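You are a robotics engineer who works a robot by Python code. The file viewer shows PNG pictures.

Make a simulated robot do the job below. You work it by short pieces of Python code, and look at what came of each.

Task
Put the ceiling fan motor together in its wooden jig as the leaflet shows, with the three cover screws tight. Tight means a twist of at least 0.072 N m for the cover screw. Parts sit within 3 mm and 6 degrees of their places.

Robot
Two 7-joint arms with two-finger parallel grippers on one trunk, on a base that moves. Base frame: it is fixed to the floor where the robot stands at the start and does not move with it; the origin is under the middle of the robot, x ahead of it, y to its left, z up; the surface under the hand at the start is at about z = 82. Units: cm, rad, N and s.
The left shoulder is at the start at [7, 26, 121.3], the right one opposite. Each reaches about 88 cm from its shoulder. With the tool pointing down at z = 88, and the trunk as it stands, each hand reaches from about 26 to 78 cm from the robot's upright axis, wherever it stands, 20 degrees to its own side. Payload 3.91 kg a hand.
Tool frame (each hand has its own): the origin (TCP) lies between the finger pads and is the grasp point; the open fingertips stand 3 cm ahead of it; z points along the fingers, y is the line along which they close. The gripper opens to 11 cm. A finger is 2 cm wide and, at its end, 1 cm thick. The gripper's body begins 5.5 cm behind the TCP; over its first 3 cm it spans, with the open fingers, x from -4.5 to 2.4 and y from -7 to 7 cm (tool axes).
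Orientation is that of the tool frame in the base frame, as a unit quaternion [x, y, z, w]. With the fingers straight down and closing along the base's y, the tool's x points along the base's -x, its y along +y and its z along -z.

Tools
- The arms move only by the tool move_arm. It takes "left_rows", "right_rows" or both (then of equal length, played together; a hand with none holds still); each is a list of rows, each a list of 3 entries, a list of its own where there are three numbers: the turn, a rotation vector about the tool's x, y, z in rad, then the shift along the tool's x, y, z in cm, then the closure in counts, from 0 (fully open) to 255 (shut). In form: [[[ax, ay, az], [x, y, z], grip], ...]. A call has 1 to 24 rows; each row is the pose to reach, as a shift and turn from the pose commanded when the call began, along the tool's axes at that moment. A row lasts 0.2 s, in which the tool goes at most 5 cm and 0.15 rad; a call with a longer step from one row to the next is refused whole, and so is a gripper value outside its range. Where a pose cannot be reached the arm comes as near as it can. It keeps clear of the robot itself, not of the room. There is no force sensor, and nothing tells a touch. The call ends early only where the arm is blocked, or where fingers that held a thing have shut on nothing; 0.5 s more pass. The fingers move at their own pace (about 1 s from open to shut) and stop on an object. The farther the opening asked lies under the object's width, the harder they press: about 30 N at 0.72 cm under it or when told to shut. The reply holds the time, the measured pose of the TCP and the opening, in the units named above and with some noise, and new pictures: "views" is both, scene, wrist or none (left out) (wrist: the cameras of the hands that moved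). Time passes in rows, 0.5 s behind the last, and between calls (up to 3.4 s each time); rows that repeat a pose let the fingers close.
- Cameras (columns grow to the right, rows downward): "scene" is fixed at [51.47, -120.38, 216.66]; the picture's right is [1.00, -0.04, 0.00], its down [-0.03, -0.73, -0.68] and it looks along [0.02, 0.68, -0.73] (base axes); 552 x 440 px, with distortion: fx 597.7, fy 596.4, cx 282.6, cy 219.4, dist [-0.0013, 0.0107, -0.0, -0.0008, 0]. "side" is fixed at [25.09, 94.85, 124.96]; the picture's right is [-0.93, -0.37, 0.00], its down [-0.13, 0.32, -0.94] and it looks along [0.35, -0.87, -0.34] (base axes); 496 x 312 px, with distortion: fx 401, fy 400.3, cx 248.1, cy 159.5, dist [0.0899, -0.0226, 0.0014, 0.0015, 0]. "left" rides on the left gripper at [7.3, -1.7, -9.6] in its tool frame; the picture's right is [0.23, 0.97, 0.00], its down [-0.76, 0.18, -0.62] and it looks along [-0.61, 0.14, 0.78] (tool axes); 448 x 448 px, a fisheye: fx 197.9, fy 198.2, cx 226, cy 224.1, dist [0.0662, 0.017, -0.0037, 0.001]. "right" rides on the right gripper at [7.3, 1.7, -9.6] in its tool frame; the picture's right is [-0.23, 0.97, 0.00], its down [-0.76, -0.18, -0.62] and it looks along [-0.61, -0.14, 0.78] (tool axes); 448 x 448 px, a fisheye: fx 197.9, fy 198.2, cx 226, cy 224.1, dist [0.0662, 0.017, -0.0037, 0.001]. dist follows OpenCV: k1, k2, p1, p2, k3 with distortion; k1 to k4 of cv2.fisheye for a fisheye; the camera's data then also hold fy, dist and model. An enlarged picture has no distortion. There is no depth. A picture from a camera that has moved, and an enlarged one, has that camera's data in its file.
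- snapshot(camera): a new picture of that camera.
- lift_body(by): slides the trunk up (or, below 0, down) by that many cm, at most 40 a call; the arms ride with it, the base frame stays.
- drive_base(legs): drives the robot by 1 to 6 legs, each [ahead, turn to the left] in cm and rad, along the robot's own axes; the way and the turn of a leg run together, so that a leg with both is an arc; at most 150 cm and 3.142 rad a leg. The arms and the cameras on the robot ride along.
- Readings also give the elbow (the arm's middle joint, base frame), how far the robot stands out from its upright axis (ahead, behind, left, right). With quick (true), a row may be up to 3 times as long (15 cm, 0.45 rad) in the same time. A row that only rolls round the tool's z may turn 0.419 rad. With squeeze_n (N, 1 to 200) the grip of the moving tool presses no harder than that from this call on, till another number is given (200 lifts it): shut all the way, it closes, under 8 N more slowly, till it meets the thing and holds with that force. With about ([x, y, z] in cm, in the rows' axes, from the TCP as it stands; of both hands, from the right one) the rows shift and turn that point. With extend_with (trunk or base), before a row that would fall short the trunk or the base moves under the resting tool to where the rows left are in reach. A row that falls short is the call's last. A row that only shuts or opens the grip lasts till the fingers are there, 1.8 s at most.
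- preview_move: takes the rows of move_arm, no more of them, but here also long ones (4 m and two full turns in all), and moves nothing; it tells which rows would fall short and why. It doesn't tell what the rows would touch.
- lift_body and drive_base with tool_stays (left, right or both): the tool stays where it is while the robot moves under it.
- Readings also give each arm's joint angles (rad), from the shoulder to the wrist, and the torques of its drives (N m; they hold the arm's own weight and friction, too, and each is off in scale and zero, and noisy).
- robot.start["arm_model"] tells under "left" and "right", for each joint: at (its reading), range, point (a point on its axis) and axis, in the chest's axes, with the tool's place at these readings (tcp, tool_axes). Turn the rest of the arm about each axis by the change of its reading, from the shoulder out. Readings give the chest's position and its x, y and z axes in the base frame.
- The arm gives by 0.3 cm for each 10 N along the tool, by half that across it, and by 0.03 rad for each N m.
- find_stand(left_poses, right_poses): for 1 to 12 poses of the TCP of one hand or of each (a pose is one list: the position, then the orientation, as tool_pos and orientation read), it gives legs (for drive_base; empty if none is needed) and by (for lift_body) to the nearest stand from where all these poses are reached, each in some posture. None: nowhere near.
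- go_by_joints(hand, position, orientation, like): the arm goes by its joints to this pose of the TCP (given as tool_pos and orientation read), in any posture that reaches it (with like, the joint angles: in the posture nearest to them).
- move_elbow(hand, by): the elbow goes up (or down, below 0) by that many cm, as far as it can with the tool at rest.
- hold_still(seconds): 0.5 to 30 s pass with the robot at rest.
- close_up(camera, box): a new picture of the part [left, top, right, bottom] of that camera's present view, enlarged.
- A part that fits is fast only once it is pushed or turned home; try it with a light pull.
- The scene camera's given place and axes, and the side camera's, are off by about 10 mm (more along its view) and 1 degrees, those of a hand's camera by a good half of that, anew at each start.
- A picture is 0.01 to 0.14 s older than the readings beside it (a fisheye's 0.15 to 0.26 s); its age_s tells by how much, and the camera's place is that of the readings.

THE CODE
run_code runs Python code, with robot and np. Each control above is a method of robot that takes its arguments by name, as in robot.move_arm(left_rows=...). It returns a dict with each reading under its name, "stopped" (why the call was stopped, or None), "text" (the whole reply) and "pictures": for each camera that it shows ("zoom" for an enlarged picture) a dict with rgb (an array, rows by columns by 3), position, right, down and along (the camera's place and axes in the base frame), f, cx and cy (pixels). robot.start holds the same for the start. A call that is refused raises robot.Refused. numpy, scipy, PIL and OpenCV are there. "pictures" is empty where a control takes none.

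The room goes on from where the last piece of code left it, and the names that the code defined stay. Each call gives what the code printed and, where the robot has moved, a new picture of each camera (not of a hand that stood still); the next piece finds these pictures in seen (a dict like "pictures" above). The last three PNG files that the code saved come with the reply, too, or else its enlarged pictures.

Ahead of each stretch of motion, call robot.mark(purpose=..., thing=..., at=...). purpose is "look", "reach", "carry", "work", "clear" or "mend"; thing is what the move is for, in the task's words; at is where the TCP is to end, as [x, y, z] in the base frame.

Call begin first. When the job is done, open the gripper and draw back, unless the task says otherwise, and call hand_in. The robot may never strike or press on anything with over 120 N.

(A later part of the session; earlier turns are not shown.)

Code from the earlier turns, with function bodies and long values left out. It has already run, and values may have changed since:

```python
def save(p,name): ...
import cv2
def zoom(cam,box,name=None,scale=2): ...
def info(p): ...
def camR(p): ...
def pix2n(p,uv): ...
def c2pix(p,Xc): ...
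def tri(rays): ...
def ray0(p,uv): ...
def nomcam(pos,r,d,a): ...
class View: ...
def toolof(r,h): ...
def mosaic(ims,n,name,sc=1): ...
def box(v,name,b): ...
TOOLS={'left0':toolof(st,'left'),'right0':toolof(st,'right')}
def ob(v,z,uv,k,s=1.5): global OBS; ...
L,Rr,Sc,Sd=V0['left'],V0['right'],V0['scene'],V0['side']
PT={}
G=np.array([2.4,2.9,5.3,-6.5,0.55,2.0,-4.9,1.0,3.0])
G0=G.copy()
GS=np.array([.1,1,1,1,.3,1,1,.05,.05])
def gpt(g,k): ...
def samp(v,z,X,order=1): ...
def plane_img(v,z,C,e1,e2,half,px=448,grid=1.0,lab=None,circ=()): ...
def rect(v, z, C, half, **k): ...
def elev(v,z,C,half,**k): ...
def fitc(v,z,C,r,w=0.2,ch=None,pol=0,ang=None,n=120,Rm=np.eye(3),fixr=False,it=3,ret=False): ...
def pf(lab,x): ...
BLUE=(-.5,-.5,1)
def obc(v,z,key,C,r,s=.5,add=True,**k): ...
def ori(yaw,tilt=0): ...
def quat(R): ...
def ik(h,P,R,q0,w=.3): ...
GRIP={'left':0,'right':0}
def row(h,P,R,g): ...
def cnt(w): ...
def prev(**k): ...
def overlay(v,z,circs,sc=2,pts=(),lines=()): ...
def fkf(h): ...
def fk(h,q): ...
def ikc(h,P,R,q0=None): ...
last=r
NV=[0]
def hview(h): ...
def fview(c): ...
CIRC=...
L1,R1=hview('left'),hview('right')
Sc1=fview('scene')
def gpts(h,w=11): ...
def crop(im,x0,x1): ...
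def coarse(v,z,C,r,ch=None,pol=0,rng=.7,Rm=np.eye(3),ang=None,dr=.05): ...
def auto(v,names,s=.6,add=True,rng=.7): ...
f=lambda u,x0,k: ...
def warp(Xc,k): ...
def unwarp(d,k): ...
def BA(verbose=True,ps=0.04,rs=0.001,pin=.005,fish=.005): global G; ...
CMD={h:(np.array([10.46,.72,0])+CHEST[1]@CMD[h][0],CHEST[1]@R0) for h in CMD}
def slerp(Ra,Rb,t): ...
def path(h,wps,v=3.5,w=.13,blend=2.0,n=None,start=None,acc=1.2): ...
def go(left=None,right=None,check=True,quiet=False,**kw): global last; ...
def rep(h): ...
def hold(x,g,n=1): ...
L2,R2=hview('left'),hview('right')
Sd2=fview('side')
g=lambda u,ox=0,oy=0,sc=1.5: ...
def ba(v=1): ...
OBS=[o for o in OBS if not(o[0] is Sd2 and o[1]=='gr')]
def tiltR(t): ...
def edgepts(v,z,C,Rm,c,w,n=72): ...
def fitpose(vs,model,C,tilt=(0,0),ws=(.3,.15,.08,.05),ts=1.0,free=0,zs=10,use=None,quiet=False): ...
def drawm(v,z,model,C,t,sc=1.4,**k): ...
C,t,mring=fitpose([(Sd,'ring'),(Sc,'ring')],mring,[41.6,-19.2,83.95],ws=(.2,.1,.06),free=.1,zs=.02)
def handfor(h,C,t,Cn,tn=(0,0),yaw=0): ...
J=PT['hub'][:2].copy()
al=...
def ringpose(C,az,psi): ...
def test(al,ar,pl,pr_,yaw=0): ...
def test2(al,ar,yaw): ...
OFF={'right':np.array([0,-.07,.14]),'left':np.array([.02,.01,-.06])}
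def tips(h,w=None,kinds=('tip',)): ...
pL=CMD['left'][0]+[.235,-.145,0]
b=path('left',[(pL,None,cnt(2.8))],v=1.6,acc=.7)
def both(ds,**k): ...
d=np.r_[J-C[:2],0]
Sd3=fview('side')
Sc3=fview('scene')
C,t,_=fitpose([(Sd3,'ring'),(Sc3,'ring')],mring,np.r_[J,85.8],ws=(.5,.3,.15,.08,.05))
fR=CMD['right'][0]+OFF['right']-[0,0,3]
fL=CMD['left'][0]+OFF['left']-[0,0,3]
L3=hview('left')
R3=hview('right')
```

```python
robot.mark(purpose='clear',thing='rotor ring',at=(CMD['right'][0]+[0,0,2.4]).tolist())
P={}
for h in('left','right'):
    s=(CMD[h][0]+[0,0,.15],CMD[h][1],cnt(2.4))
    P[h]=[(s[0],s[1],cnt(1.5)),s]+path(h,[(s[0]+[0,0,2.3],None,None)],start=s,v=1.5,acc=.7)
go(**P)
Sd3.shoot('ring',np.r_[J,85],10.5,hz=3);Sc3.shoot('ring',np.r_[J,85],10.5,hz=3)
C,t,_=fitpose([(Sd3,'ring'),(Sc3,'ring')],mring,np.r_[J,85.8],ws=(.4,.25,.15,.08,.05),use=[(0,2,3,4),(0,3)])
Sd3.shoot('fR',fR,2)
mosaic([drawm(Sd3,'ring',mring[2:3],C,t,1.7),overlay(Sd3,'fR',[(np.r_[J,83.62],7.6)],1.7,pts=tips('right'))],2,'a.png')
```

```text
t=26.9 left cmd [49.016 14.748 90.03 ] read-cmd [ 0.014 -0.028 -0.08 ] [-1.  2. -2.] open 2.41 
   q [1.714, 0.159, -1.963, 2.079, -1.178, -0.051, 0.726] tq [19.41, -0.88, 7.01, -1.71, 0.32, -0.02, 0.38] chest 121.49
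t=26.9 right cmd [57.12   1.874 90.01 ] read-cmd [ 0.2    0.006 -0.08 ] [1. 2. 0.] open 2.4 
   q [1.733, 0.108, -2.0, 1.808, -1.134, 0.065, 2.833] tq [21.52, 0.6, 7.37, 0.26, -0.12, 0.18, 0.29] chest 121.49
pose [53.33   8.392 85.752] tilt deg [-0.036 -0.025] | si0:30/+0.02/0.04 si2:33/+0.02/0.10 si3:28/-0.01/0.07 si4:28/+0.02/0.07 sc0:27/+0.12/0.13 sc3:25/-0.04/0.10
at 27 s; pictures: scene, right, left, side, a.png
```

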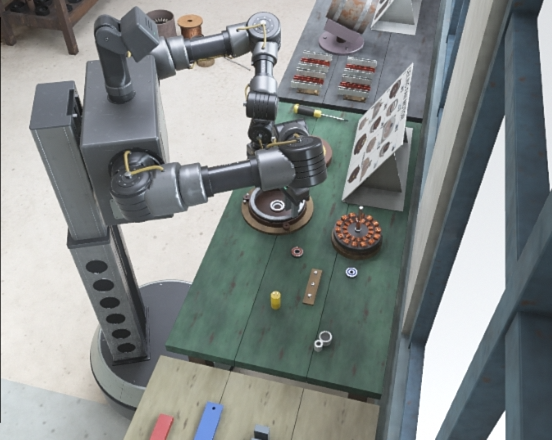

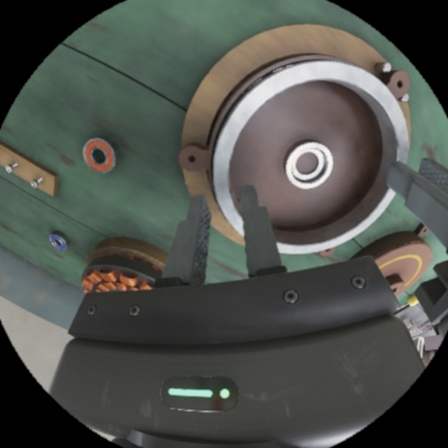

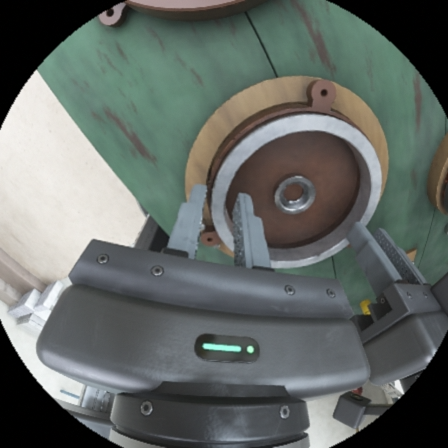

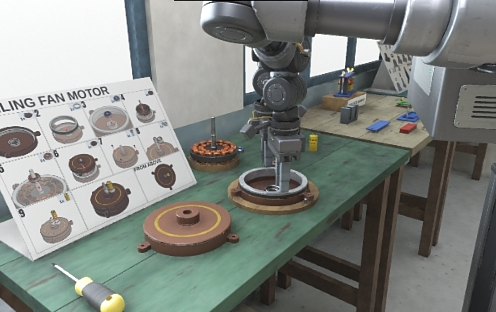

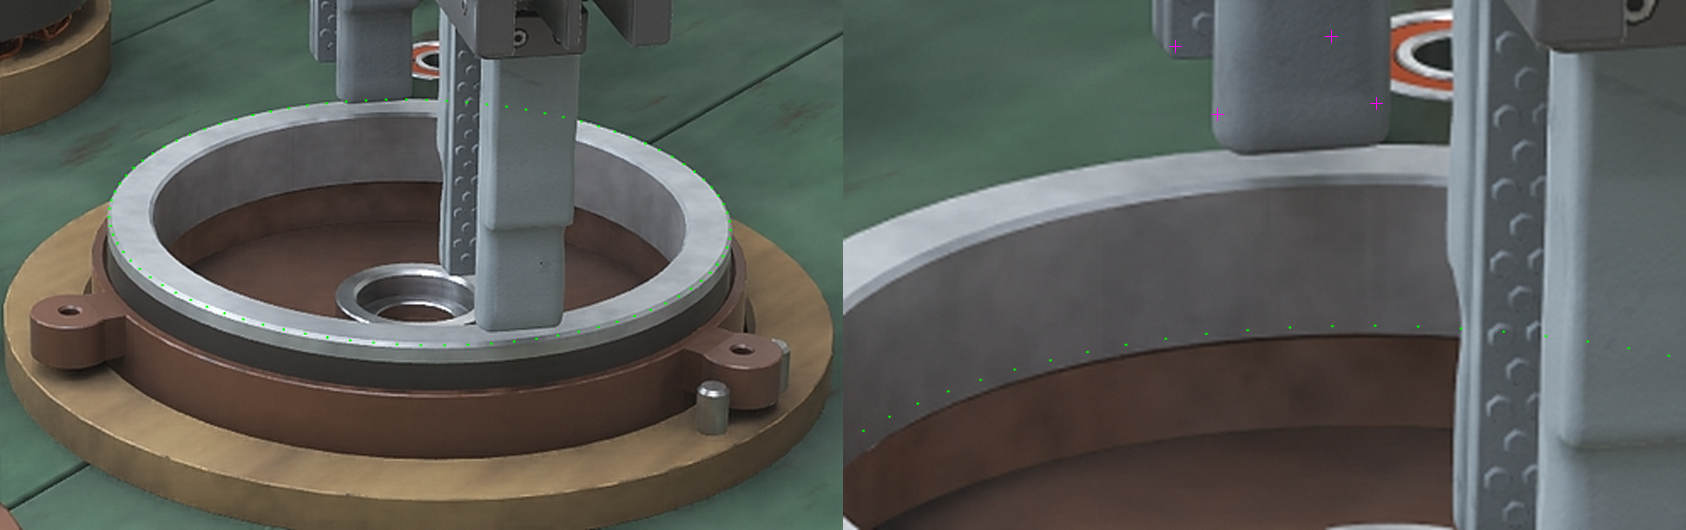

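```python
G=np.r_[G,.05,-1.5];G0=np.r_[G0,.05,-1.5];GS=np.r_[GS,.07,1.];GS[8]=.15;GS[0]=.2
def gpt(g,k):
    _,kind,sx,sy,w=k
    if kind=='b1': return np.array([g[0] if sx>0 else g[10],sy*g[1],g[3]])
    if kind=='b2': return np.array([g[0] if sx>0 else g[10],sy*g[2],g[3]])
    if kind=='fb': return np.array([sx*g[4],sy*(w/2+g[5]),g[6]])
    if kind=='tip': return np.array([sx*g[7],sy*(w/2+g[9]),g[8]])
def hview(h):
    NV[0]+=1; k=f'{h}{NV[0]}'; T=(CMD[h][0]+OFF[h],toolof(last,h)[1]); v=View(h,T); v.tk=k; v.read=(CMD[h][0]+COFF[h],T[1]); v.cmd=CMD[h]; return v
COFF={'left':np.zeros(3),'right':np.array([.11,.01,-.04])}
L4,R4,Sd4,Sc4=hview('left'),hview('right'),fview('side'),fview('scene')
ims=auto(L4,['hub','eC','eA','cB'])+auto(R4,['hub','eA','eB','red','blue'])
mosaic(ims,5,'a.png')
Sd4.shoot('gl',CMD['left'][0]+[0,0,2],4,hz=5.5);Sd4.shoot('gr',CMD['right'][0]+[0,0,2],4,hz=5.5);Sc4.shoot('gr',CMD['right'][0]+[0,0,2],4,hz=5.5)
box(L4,'f',[175,172,265,240]);box(R4,'f',[175,172,275,240]);box(R4,'scr',[0,155,55,195])
al=('b1','b2','fb','tip')
mosaic([crop(overlay(Sd4,'gl',[],2.4,pts=tips('left',kinds=al)),250,900),crop(overlay(Sd4,'gr',[],2.4,pts=tips('right',kinds=al)),250,900),crop(overlay(Sc4,'gr',[],1.6,pts=tips('right',kinds=al)),150,800)],3,'b.png')
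mosaic([overlay(L4,'f',[],1.4,pts=tips('left')),overlay(R4,'f',[],1.4,pts=tips('right')),overlay(R4,'scr',[],1.4,pts=[PT['s1'],PT['s2']])],3,'c.png')
```

```text
left hub d [-0.007  0.007  0.   ] r 2.208 mad 0.005 ok 1.00
left eC d [0.066 0.081 0.   ] r 0.297 mad 0.007 ok 0.99
left eA d [-0.107  0.024  0.   ] r 0.256 mad 0.002 ok 1.00
Traceback (most recent call last):
  File "code41", line 13, in <module>
    ims=auto(L4,['hub','eC','eA','cB'])+auto(R4,['hub','eA','eB','red','blue'])
        ~~~~^^^^^^^^^^^^^^^^^^^^^^^^^^^
  File "code21", line 16, in auto
    if n not in v.z: v.shoot(n,PT[n],max(r*1.15,r+.6,1.3),hz=.4)
                     ~~~~~~~^^^^^^^^^^^^^^^^^^^^^^^^^^^^^^^^^^^^
  File "code10", line 30, in shoot
    s.z[name]=robot.close_up(camera=s.cam,box=box)['pictures']['zoom']; return s.z[name]
              ~~~~~~~~~~~~~~^^^^^^^^^^^^^^^^^^^^^^
Refused: -31 is not a number from 0 to 448
at 27 s; pictures: 206_zoom.png, 207_zoom.png, 208_zoom.png
```

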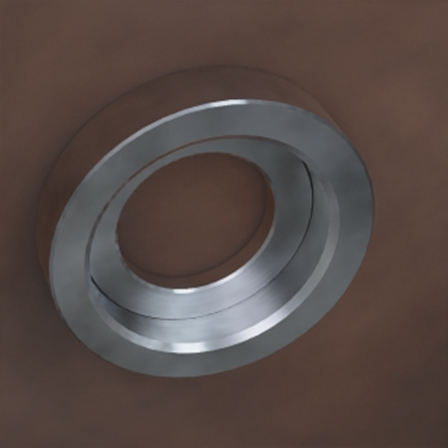

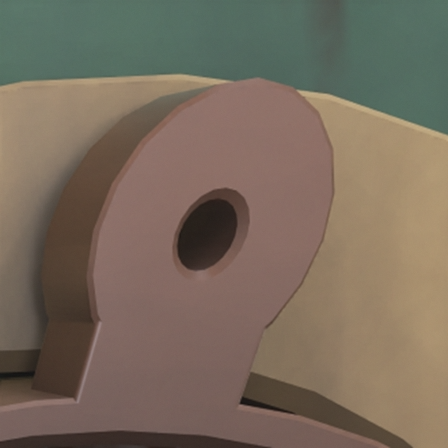

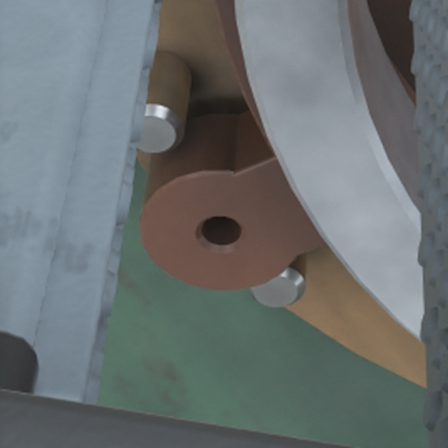

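```python
for n in('eA','eB','eC'): CIRC[n]=dict(r=.253,pol=1,w=.035,dz=-.065)
def auto(v,names,s=.6,add=True,rng=.5):
    if v.tk and add and v.tk not in TOOLS: TOOLS[v.tk]=v.read
    ims=[]
    for n in names:
        k=dict(CIRC[n]); r=k.pop('r'); k.setdefault('w',.12); dz=np.array([0,0,k.pop('dz',0)])
        if n not in v.z: v.shoot(n,PT[n],max(r*1.15,r+.6,1.2),hz=.4)
        C=coarse(v,n,PT[n]+dz,r,k.get('ch'),k['pol'],rng=rng,dr=.12 if r>3 else .05 if r>.5 else .03)
        x=fitc(v,n,C,r,**k); X=x[0]-dz; print(v.cam,n,'d',X-PT[n],'r %.3f mad %.3f ok %.2f'%x[1:])
        u=v.proj(n,np.array([X,X+[.01,0,0],X+[0,.01,0]])); sg=max(np.linalg.norm(u[1:]-u[0],axis=1).max()*(1.2 if r>.5 and n!='hub' else 2.),.4)
        if add: ob(v,n,u[0],n,sg)
        ims.append(rect(v,n,x[0],max(r*1.3,1.2),px=250,grid=0,circ=[x[1]]))
    return ims
ims=auto(L4,['hub','eC','eA','cA'])+auto(R4,['hub','eA','eB','red','blue'])+auto(L1,['eC'])+auto(R1,['eB'])+auto(Sc1,['eB'])+auto(L2,['eC'])+auto(Sc3,['eA','eB'])
mosaic(ims,8,'a.png',.8)
Sd4.shoot('gl',CMD['left'][0]+[0,0,2],4,hz=5.5);Sd4.shoot('gr',CMD['right'][0]+[0,0,2],4,hz=5.5);Sc4.shoot('gr',CMD['right'][0]+[0,0,2],4,hz=5.5)
box(L4,'f',[175,172,265,240]);box(R4,'f',[175,172,275,240]);box(R4,'scr',[0,155,55,195])
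al=('b1','b2','fb','tip')
mosaic([crop(overlay(Sd4,'gl',[],2.4,pts=tips('left',kinds=al)),250,900),crop(overlay(Sd4,'gr',[],2.4,pts=tips('right',kinds=al)),250,900),crop(overlay(Sc4,'gr',[],1.6,pts=tips('right',kinds=al)),150,800)],3,'b.png')
mosaic([overlay(L4,'f',[],1.4,pts=tips('left')),overlay(R4,'f',[],1.4,pts=tips('right')),overlay(R4,'scr',[],1.4,pts=[PT['s1'],PT['s2']])],3,'c.png')
```

```text
left hub d [-0.007  0.007  0.   ] r 2.208 mad 0.005 ok 1.00
left eC d [0.038 0.059 0.   ] r 0.255 mad 0.001 ok 1.00
left eA d [-0.154 -0.015  0.   ] r 0.257 mad 0.002 ok 1.00
left cA d [0.001 0.066 0.   ] r 0.377 mad 0.003 ok 1.00
right hub d [0.045 0.035 0.   ] r 2.182 mad 0.002 ok 1.00
right eA d [-0.031  0.019  0.   ] r 0.251 mad 0.002 ok 1.00
right eB d [ 0.086 -0.075  0.   ] r 0.255 mad 0.001 ok 1.00
right red d [ 0.074 -0.1    0.   ] r 1.443 mad 0.005 ok 1.00
right blue d [ 0.273 -0.262  0.   ] r 1.293 mad 0.004 ok 1.00
left eC d [-0.021 -0.079  0.   ] r 0.254 mad 0.002 ok 1.00
right eB d [ 0.001 -0.025  0.   ] r 0.258 mad 0.004 ok 1.00
scene eB d [ 0.01  -0.008  0.   ] r 0.253 mad 0.002 ok 1.00
left eC d [ 0.004 -0.002  0.   ] r 0.255 mad 0.003 ok 1.00
scene eA d [-0.041  0.037  0.   ] r 0.252 mad 0.003 ok 1.00
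scene eB d [ 0.012 -0.006  0.   ] r 0.251 mad 0.003 ok 1.00
at 27 s; pictures: a.png, b.png, c.png
```

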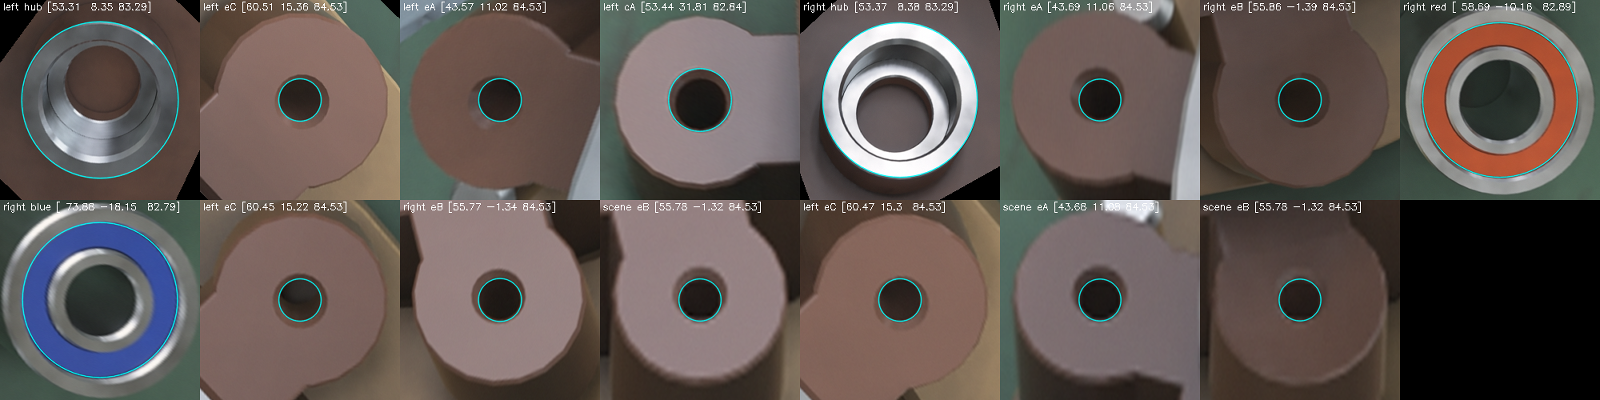

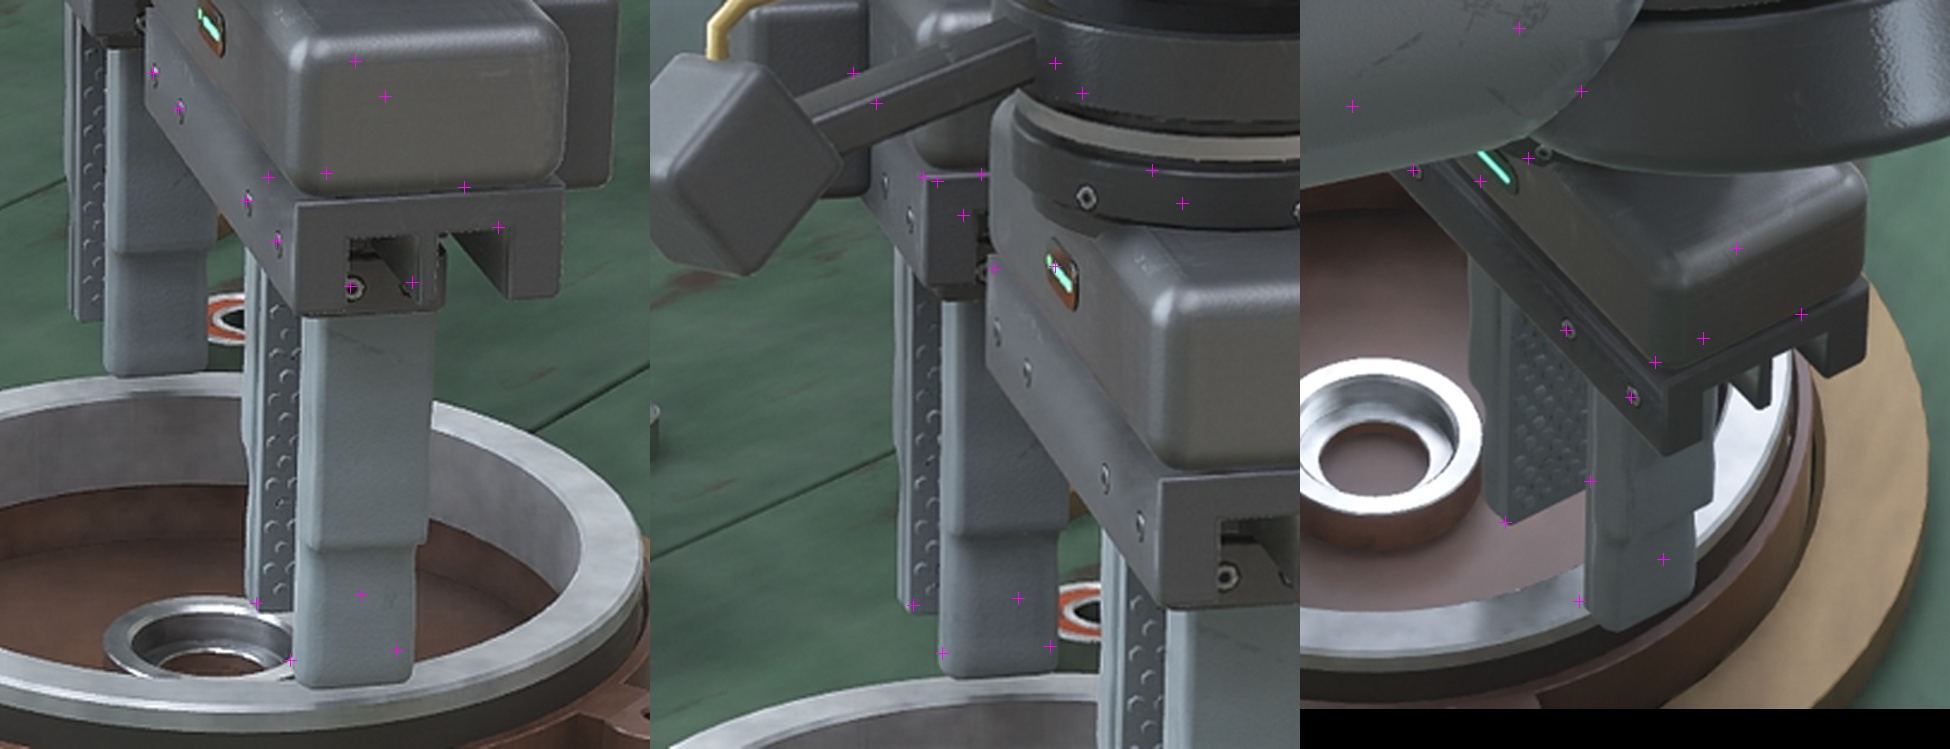

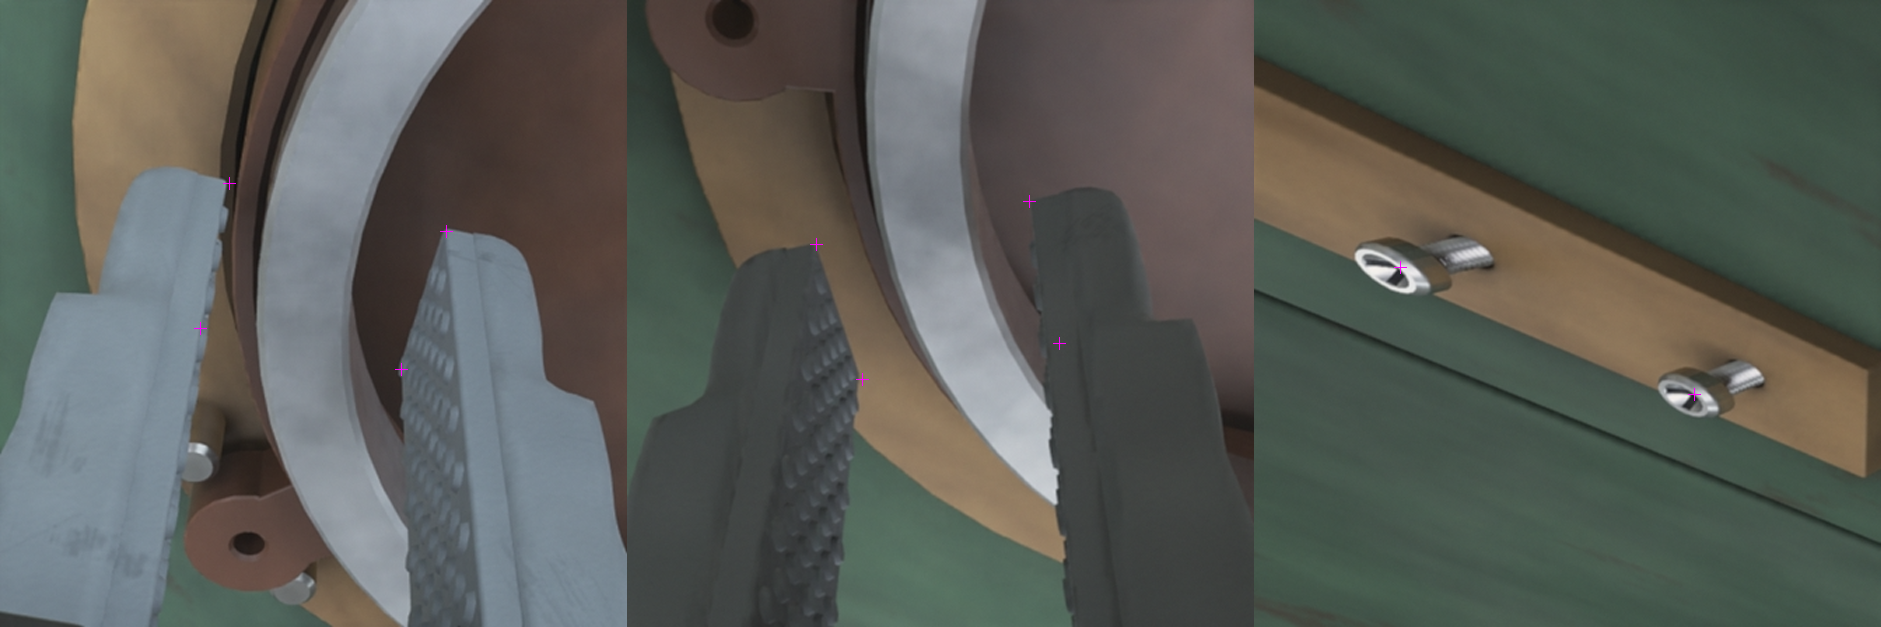

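```python
G[10]=G0[10]=-2.33
for u,k in [((155,74),('b2',1,-1)),((180,112),('b1',1,-1)),((248,203),('b1',1,1)),((278,243),('b2',1,1)),((353,290),('fb',1,1)),((257,611),('tip',1,-1))]: ob(Sd4,'gl',g(u,-250,0,2.4),(L4.tk,*k,2.41),.7)
for u,k in [((885,185),('b1',-1,1)),((909,218),('b2',-1,1)),((912,614),('tip',-1,-1))]: ob(Sd4,'gr',g(u,400,0,2.4),(R4.tk,*k,2.4),.7)
for u,k in [((1417,171),('b1',1,1)),((1569,330),('b1',1,-1)),((1634,397),('b2',1,-1)),((1507,526),('tip',1,1))]: ob(Sc4,'gr',g(u,1150,0,1.6),(R4.tk,*k,2.4),.9)
for u,k in [((280,677),('b1',-1,-1)),((467,696),('b1',-1,1)),((546,703),('b2',-1,1))]: ob(Sd2,'gr',g(u,0,672),(R2.tk,*k,3.48),.7)
for u,sx,sy in[((229,181),1,-1),((447,229),1,1),((399,368),-1,1)]: ob(L4,'f',g(u,0,0,1.4),(L4.tk,'tip',sx,sy,2.41),1.5)
for u,sx,sy in[((816,243),1,-1),((861,378),-1,-1),((1030,201),1,1)]: ob(R4,'f',g(u,627,0,1.4),(R4.tk,'tip',sx,sy,2.4),1.5)
ob(R4,'scr',g((1386,269),1254,0,1.4),'s2',2);ob(R4,'scr',g((1685,397),1254,0,1.4),'s1',2)
ba(2)
```

```text
rms 11.071633717440955 cost 1243.038834821568
 big side None shaft shaft [-2.836  1.163]
 big right right4 ring ring [-2.62   2.167]
 big side None gl ('left10', 'b2', 1, -1, 2.41) [-125.13    -1.664]
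 big side None gl ('left10', 'b1', 1, -1, 2.41) [-68.46   12.371]
 big side None gl ('left10', 'b1', 1, 1, 2.41) [ 60.219 -20.179]
 big side None gl ('left10', 'b2', 1, 1, 2.41) [104.023 -55.475]
 big side None gl ('left10', 'fb', 1, 1, 2.41) [ 62.013 -43.796]
 big side None gl ('left10', 'tip', 1, -1, 2.41) [-6.579 38.424]
left [ 0.632  0.162 -1.036] [ 0.421  0.119 -0.722] int [-3.226 -0.148 -1.215 -2.466 -0.928  0.17   2.581]
right [ 0.182 -0.027  0.597] [-0.294 -0.006 -0.516] int [-3.283  0.636  3.358 -2.8   -1.287 -1.256  0.465]
scene [-0.15   0.123 -0.183] [-0.326 -0.276 -0.373] int [-0.685  0.283 -2.32  -0.     0.    -0.    -0.   ]
side [-0.261 -0.073 -0.341] [-0.389  0.032 -0.25 ] int [ 3.295  4.006  3.099  0.    -0.    -0.     0.   ]
left0 [-0.01   0.04  -0.056] [-1.159 -0.924 -1.669]
right0 [0.015 0.047 0.097] [0.676 0.476 0.098]
left1 [ 0.268 -0.021 -0.135] [ 6.075 -5.895 -3.412]
right2 [ 0.184  0.084 -0.116] [ 2.883 -6.093  0.458]
left3 [ 0.008  0.052 -0.091] [-3.562  0.156  1.265]
right4 [ 0.027 -0.03   0.146] [ 1.596 -1.18  -0.07 ]
left10 [-0.107 -0.119 -0.065] [ 9.041 -3.508 -2.214]
right11 [ 0.023 -0.012  0.022] [1.174 4.428 0.294]
G [ 2.316  2.513  4.576 -6.296  0.543  1.626 -4.726  0.998  2.993  0.041 -2.381]
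blue [ 73.536 -17.86   82.912] [0.057 0.056 0.15 ]
boss [63.339 32.194 86.479] [0.054 0.065 0.15 ]
cA [53.331 31.756 82.945] [0.055 0.067 0.151]
cB [68.715 23.672 82.947] [0.057 0.063 0.151]
cC [67.959 41.151 82.946] [0.074 0.093 0.151]
cap [ 52.045 -28.013  86.962] [0.059 0.07  0.164]
cup [ 64.521 -39.187  83.951] [0.071 0.086 0.16 ]
eA [43.631 11.057 84.741] [0.048 0.049 0.149]
eB [55.735 -1.331 84.741] [0.04  0.042 0.149]
eC [60.37  15.304 84.739] [0.047 0.05  0.15 ]
hub [53.252  8.357 83.414] [0.041 0.041 0.149]
red [ 58.564 -10.044  83.012] [0.043 0.044 0.149]
ring [ 41.619 -19.202  84.056] [0.054 0.068 0.175]
s1 [ 63.399 -18.394  83.817] [0.052 0.055 0.151]
s2 [ 62.314 -22.238  83.818] [0.053 0.058 0.151]
s3 [ 61.234 -26.056  83.816] [0.056 0.061 0.151]
shaft [76.309 -5.51  96.188] [0.072 0.084 0.159]
slv [ 62.582 -41.359  84.168] [0.067 0.081 0.156]
yel [63.333 32.191 84.722] [0.054 0.065 0.151]
at 27 s; pictures: none, as the robot has not moved
```

```python
OBS=[(o if not(o[0] is Sd4 and o[1]=='gl') else (o[0],o[1],o[2],(o[3][0],o[3][1],o[3][2],-o[3][3],o[3][4]),o[4])) for o in OBS]
OBS=[(o if o[3]!='ring' else (*o[:4],o[4]*4)) for o in OBS]
ba(2)
print(np.linalg.norm(PT['eA']-PT['eB'])/3**.5,np.linalg.norm(PT['eA']-PT['eC'])/3**.5,np.linalg.norm(PT['eC']-PT['eB'])/3**.5,[np.linalg.norm((PT[k]-PT['yel'])[:2]) for k in('cA','cB','cC')])
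```

```text
rms 0.544186288724631 cost 67.80626570548658
 big side None shaft shaft [-3.013  1.055]
 big left left1 drv cC [2.003 0.442]
 big left left1 eC eC [-1.726 -2.762]
left [ 0.678  0.177 -1.105] [ 0.363 -0.042 -0.636] int [-1.163 -1.221  0.727 -0.342 -0.552 -0.993  1.802]
right [ 0.217 -0.014  0.544] [-0.281  0.076 -0.439] int [-1.911  1.318  4.026 -1.694  0.178 -1.906  0.118]
scene [-0.359 -0.05   0.048] [-0.399 -0.212 -0.327] int [ 0.184  0.234 -1.259  0.     0.    -0.    -0.   ]
side [-0.27  -0.09  -0.232] [-0.277 -0.063 -0.183] int [ 2.44   2.416  0.214  0.    -0.    -0.    -0.   ]
left0 [-0.04   0.034 -0.033] [-0.903 -0.414 -0.58 ]
right0 [-0.042  0.027  0.09 ] [ 0.74  -0.165  0.29 ]
left1 [ 0.275 -0.058 -0.114] [ 6.667 -4.345 -2.073]
right2 [ 0.154  0.041 -0.11 ] [ 3.07  -6.23   0.191]
left3 [ 0.028  0.012 -0.077] [-2.163  0.886  2.139]
right4 [ 0.011 -0.035  0.09 ] [ 1.371 -3.2   -0.178]
left10 [-0.013 -0.011 -0.05 ] [ 0.014  0.243 -0.745]
right11 [ 0.03  -0.024  0.009] [ 1.352  3.395 -0.021]
G [ 2.325  2.52   4.591 -6.334  0.546  1.665 -4.782  0.994  3.012  0.05  -2.364]
blue [ 73.529 -17.902  82.895] [0.055 0.055 0.148]
boss [63.385 32.164 86.488] [0.051 0.058 0.149]
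cA [53.388 31.74  82.932] [0.051 0.061 0.149]
cB [68.751 23.653 82.934] [0.055 0.058 0.15 ]
cC [68.01  41.098 82.933] [0.072 0.087 0.15 ]
cap [ 52.01  -28.03   86.933] [0.059 0.069 0.162]
cup [ 64.49  -39.222  83.909] [0.07  0.084 0.158]
eA [43.634 11.066 84.739] [0.045 0.045 0.148]
eB [55.732 -1.349 84.739] [0.039 0.04  0.148]
eC [60.409 15.316 84.738] [0.044 0.046 0.148]
hub [53.264  8.353 83.408] [0.038 0.038 0.147]
red [ 58.556 -10.064  82.996] [0.041 0.042 0.148]
ring [ 41.588 -19.201  84.02 ] [0.072 0.128 0.258]
s1 [ 63.386 -18.427  83.801] [0.051 0.054 0.149]
s2 [ 62.297 -22.271  83.802] [0.052 0.057 0.149]
s3 [ 61.212 -26.089  83.801] [0.054 0.059 0.149]
shaft [76.312 -5.564 96.209] [0.072 0.083 0.158]
slv [ 62.546 -41.395  84.125] [0.066 0.079 0.154]
yel [63.38  32.161 84.731] [0.052 0.059 0.149]
10.008618174196974 9.991487222407496 9.9934438795134 [np.float64(10.001284790158678), np.float64(10.06216372063227), np.float64(10.064808272521455)]
at 27 s; pictures: none, as the robot has not moved
```

```python
OFF={'right':np.array([.14,-.015,-.03]),'left':np.array([0,0,-.06])}; J=PT['hub'][:2].copy()
pb=PT['blue']+[0,0,3+1.5]-OFF['right']
a=path('right',[([58,0,92],ori(38),cnt(2.8)),([66,-14,91.5],ori(80),cnt(4.6)),(pb+[-.5,0,2.2],ori(100),cnt(4.8)),(pb,None,None)],v=3.3,acc=.9,blend=3)
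b=path('left',[([50,16,94],None,cnt(3)),([63.38,32.16,96],ori(-129.3),cnt(7))],n=len(a),blend=3)
robot.mark(purpose='reach',thing='blue bearing',at=(pb-[0,0,2]).tolist())
go(right=a,left=b)
R5=hview('right');Sc5=fview('scene');Sd5=fview('side')
R5.shoot('blue',PT['blue'],3.2,hz=1);Sc5.shoot('blue',PT['blue']+[0,0,2],4,hz=4)
mblue=[(-.02,1.283,'all',dict(pol=-1,ch=BLUE)),(-.02,.875,'all',dict(pol=1,ch=BLUE))]
C,t,mblue=fitpose([(Sc,'blue'),(Rr,'blue'),(R1,'blue'),(L,'blue')],mblue,PT['blue'],ws=(.1,.06),free=.03,zs=.005,ts=.001);print(mblue)
C,t,_=fitpose([(R5,'blue')],mblue,PT['blue'],ts=.003)
C,t,_=fitpose([(R5,'blue')],mblue,PT['blue'],ts=.003,zs=.01)
mosaic([drawm(v,'blue',mblue,PT['blue'],t,1.6,pts=tips('right',kinds=al)) for v in(R5,Sc5)],2,'a.png')
```

```text
t=30.2 left cmd [63.38 32.16 96.  ] read-cmd [ 0.06  0.01 -0.04] [ 2.  5. -5.] open 7.01 
   q [1.845, 0.438, -2.051, 1.574, -1.213, 0.25, 0.278] tq [21.64, -2.47, 6.86, -3.67, 0.45, -0.27, 0.41] chest 121.44
t=30.2 right cmd [ 73.389 -17.887  87.425] read-cmd [ 0.211 -0.023  0.085] [ 0.  0. -0.] open 4.68 
   q [1.702, 0.454, -2.157, 1.381, -1.068, 0.213, 0.922] tq [23.4, -1.24, 6.08, -0.78, 0.01, -0.05, 0.28] chest 121.44
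pose [ 73.533 -17.902  82.896] tilt deg [0.002 0.001] | sc0:72/+0.01/0.03 sc1:72/+0.01/0.02 ri0:72/-0.02/0.12 ri1:72/-0.00/0.12 ri0:72/-0.03/0.12 ri1:72/-0.06/0.12 le0:72/+0.01/0.04 le1:72/+0.00/0.04
[(np.float64(-0.004377710024190448), np.float64(1.2833862403109122), 'all', {'pol': -1, 'ch': (-0.5, -0.5, 1)}), (np.float64(-0.003779832855930588), np.float64(0.8641467653598476), 'all', {'pol': 1, 'ch': (-0.5, -0.5, 1)})]
pose [ 73.531 -17.899  82.826] tilt deg [ 0.008 -0.012] | ri0:72/+0.01/0.02 ri1:72/-0.01/0.03
pose [ 73.529 -17.935  82.891] tilt deg [-0.067 -0.003] | ri0:72/+0.06/0.06 ri1:72/+0.02/0.03
at 30 s; pictures: scene, right, left, side, a.png
```

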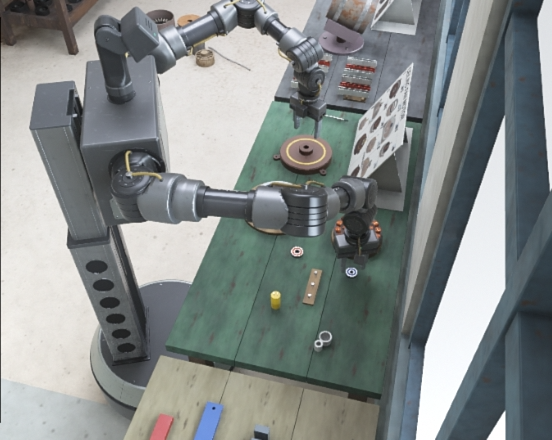

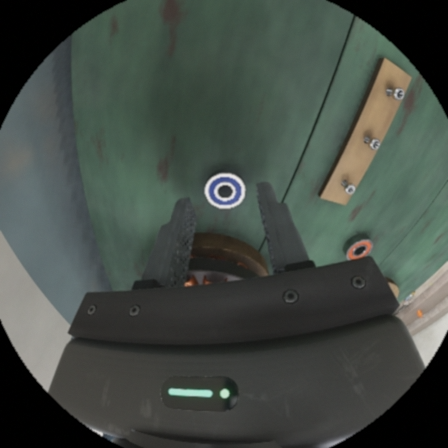

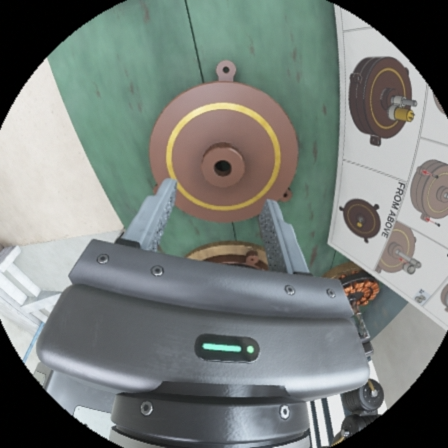

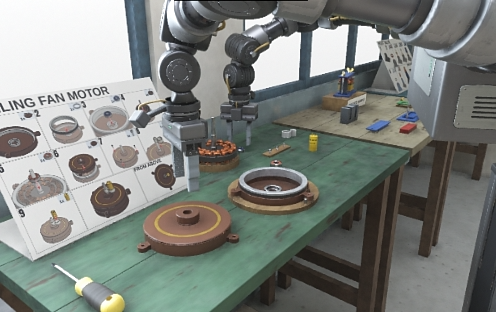

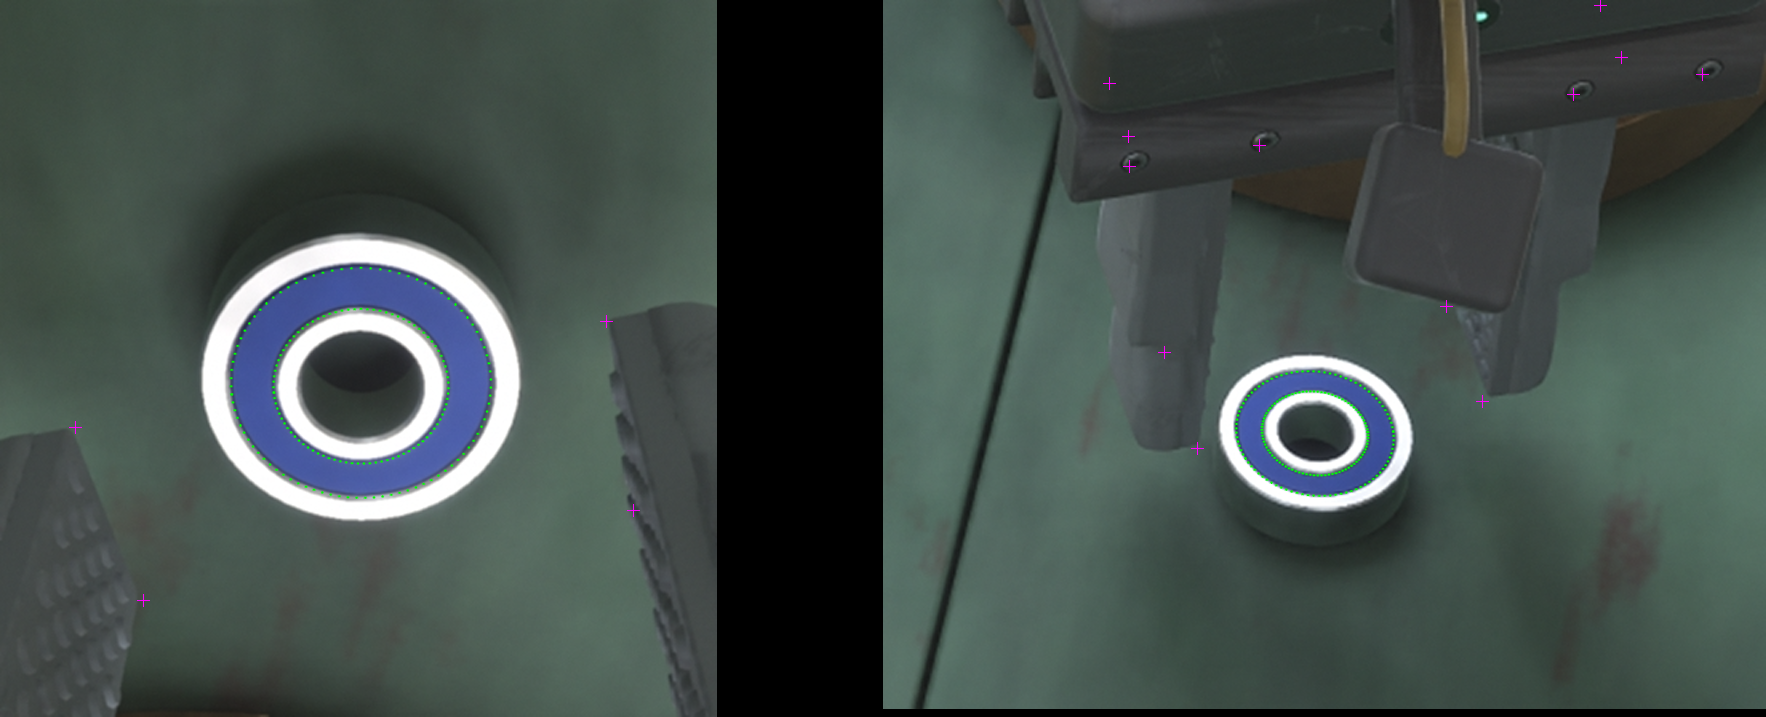

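```python
p=np.array([73.35,-17.9,85.30])
a=path('right',[(p,None,cnt(4.0))],v=1.2,acc=.6); go(right=a+hold(a[-1],255),squeeze_n=15)
q=p+np.r_[J,84.95]-PT['blue']+[.04,0,0]
robot.mark(purpose='carry',thing='blue bearing',at=(q-[0,0,1]).tolist())
go(right=path('right',[(p+[-.3,0,4],None,None),([64,-10,91.5],None,None),(q+[0,0,3.8],None,None),(q,None,None)],v=3,acc=.6,blend=2))
R5=hview('right');Sc5=fview('scene');Sd5=fview('side')
C=np.r_[J,84.95]
for v in(R5,Sc5,Sd5): v.shoot('b',C-[0,0,.8],2.8,hz=1.5)
C,t,_=fitpose([(R5,'b'),(Sd5,'b')],mblue,C)
mhub=[(0,2.17,'near',dict(pol=-1))]
H,_,_=fitpose([(R5,'b')],mhub,PT['hub'],ts=.001,zs=.005)
mosaic([overlay(v,'b',[(C,1.283,tiltR(t)),(PT['hub'],2.17)],1.6,pts=tips('right')) for v in(R5,Sc5,Sd5)],2,'a.png')
```

```text
t=32.3 right cmd [ 73.35 -17.9   85.3 ] read-cmd [ 0.19 -0.09 -0.04] [-0.  3. -3.] open 3.11 
   q [1.658, 0.447, -2.161, 1.354, -1.045, 0.192, 0.911] tq [23.33, -0.33, 6.23, -0.55, -0.12, 0.06, 0.23] chest 121.44
t=36.6 right cmd [53.126  8.355 87.355] read-cmd [ 0.184  0.075 -0.015] [-0.  3. -0.] open 3.11 
   q [1.641, -0.068, -1.958, 1.716, -1.173, 0.016, 1.749] tq [19.65, -0.39, 7.02, -0.07, -0.02, 0.04, 0.15] chest 121.51
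pose [53.244  8.367 84.907] tilt deg [-0.196  0.079] | ri0:72/+0.08/0.09 ri1:72/+0.08/0.09 si0:72/+0.13/0.13 si1:72/-0.07/0.09
pose [53.318  8.295 83.408] tilt deg [-0.001  0.   ] | ri0:25/-0.01/0.02
at 37 s; pictures: scene, right, side, a.png
```

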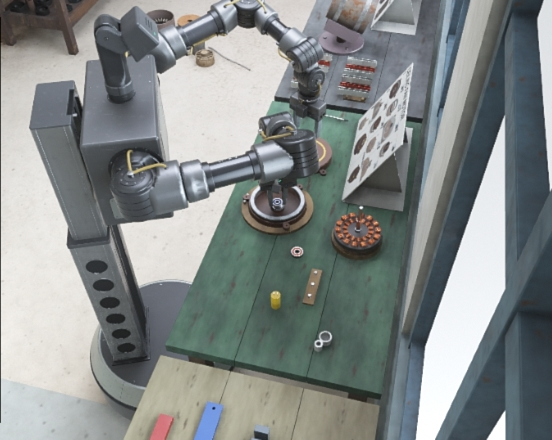

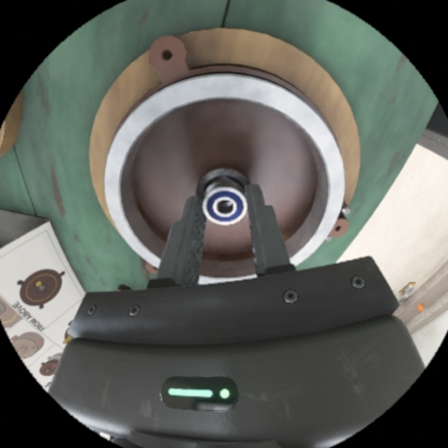

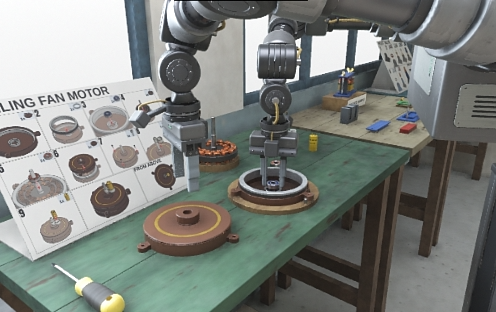

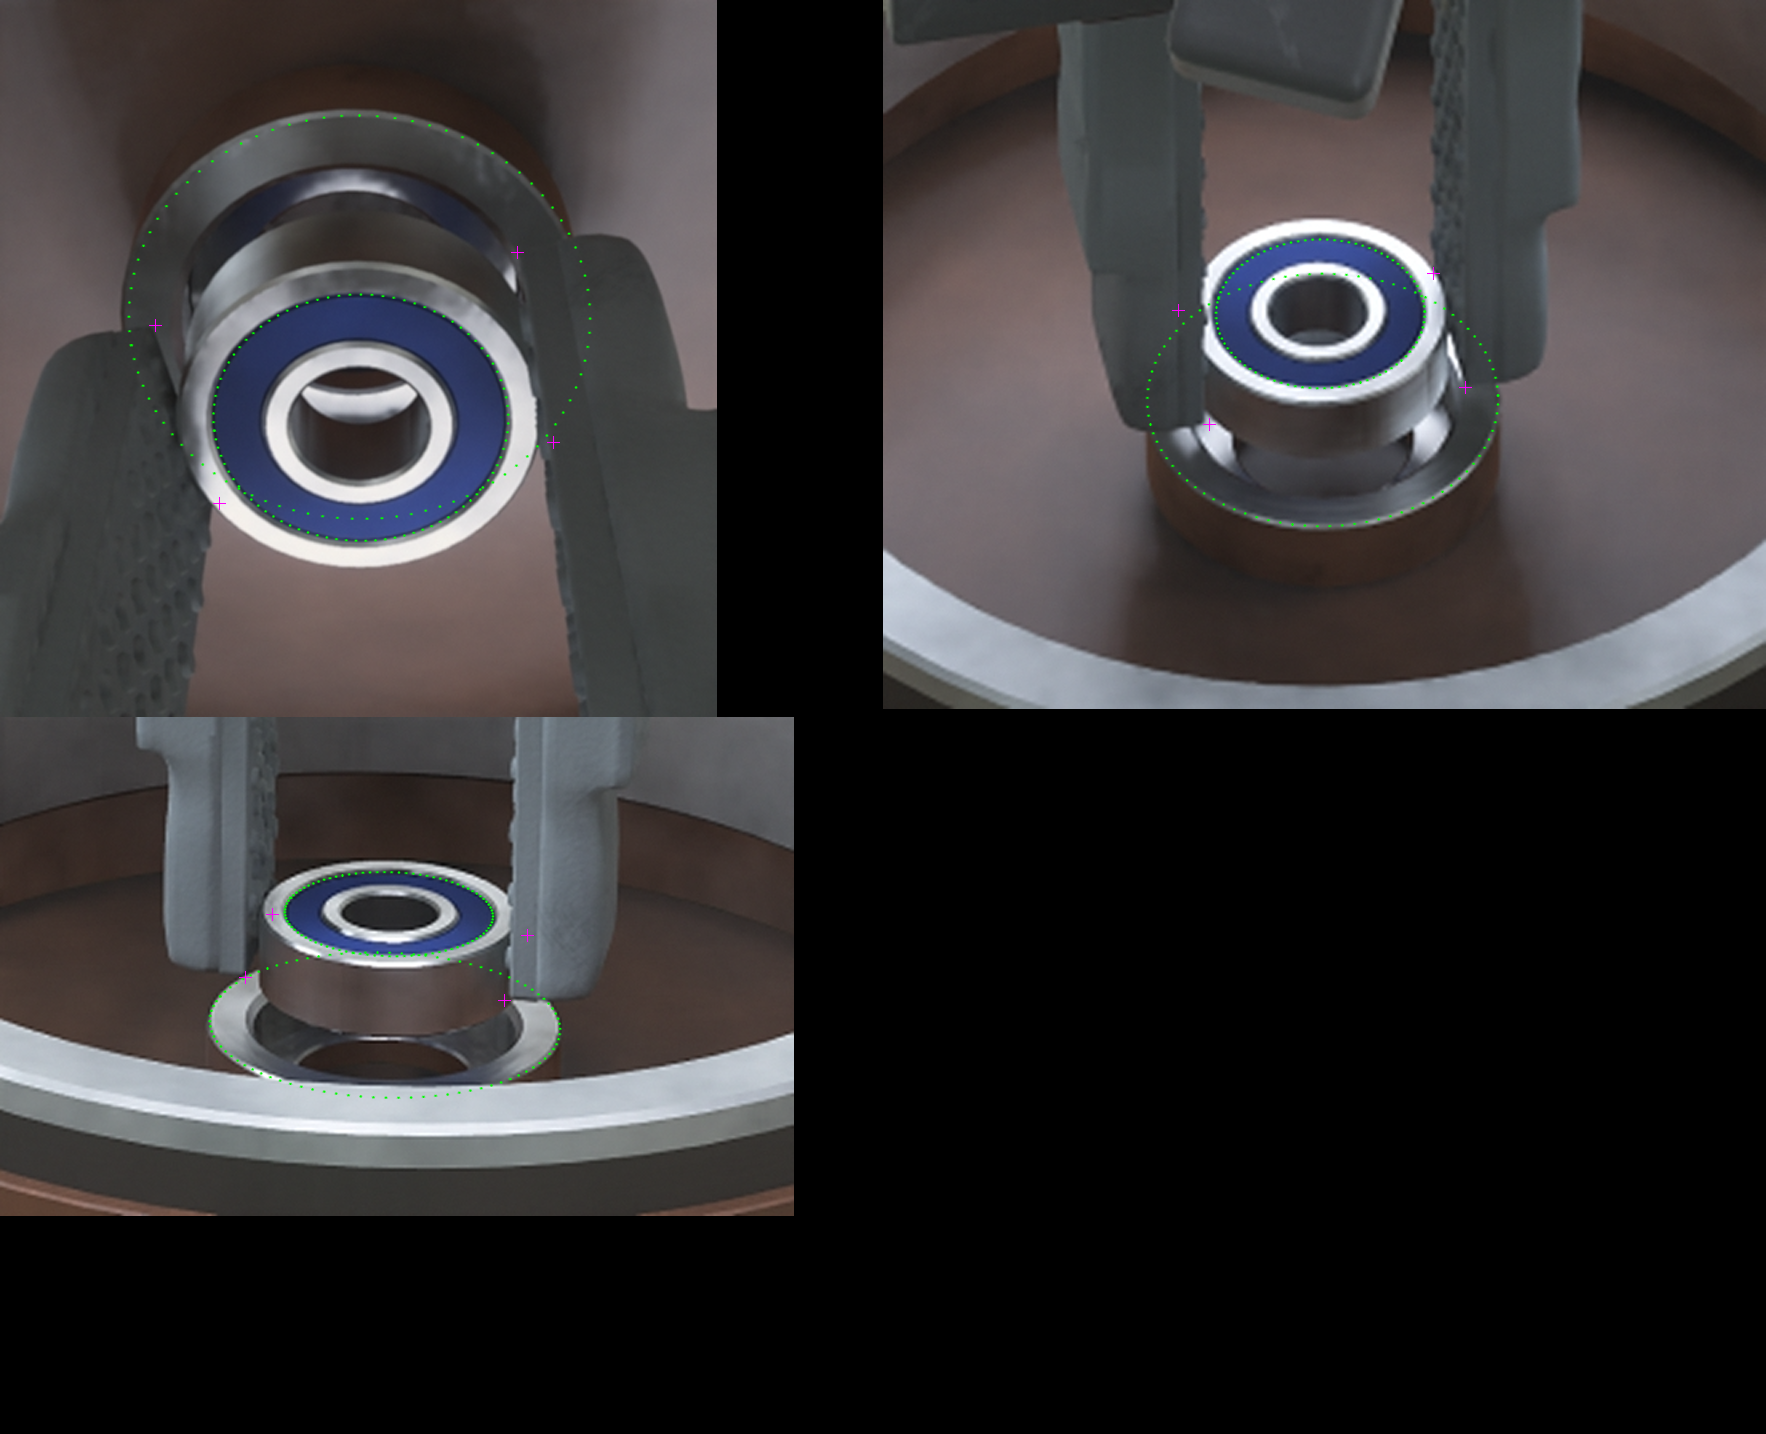

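```python
C,t,_=fitpose([(Sc5,'b'),(Sd5,'b')],mblue,C)
d=np.r_[J-C[:2],0]; print(d); assert np.abs(d).max()<.15
q=CMD['right'][0]+d
go(right=path('right',[(q-[0,0,.3],None,None),(q-[0,0,.9],None,None)],v=.3,acc=.25,blend=.05))
for v in(Sc5,Sd5): v.shoot('b',PT['hub']+[0,0,.5],2.8,hz=1.5)
C,t,_=fitpose([(Sc5,'b'),(Sd5,'b')],mblue,np.r_[J,84.05])
mosaic([overlay(v,'b',[(C,1.283,tiltR(t))],1.6) for v in(Sc5,Sd5)],2,'a.png')
```

```text
pose [53.223  8.379 84.912] tilt deg [0.075 0.185] | sc0:72/+0.02/0.05 sc1:72/+0.00/0.04 si0:72/+0.07/0.07 si1:72/-0.07/0.07
[ 0.041 -0.026  0.   ]
t=37.7 right cmd [53.167  8.329 86.455] read-cmd [0.153 0.051 0.065] [ 0.  0. -3.] open 3.11 
   q [1.623, -0.072, -1.969, 1.703, -1.166, 0.0, 1.74] tq [18.27, -1.06, 6.29, 1.07, 0.12, 0.36, 0.26] chest 121.52
pose [53.274  8.352 84.064] tilt deg [0.007 0.011] | sc0:72/+0.03/0.05 sc1:72/-0.00/0.04 si0:72/+0.06/0.06 si1:72/-0.07/0.08
at 38 s; pictures: scene, right, side, a.png
```

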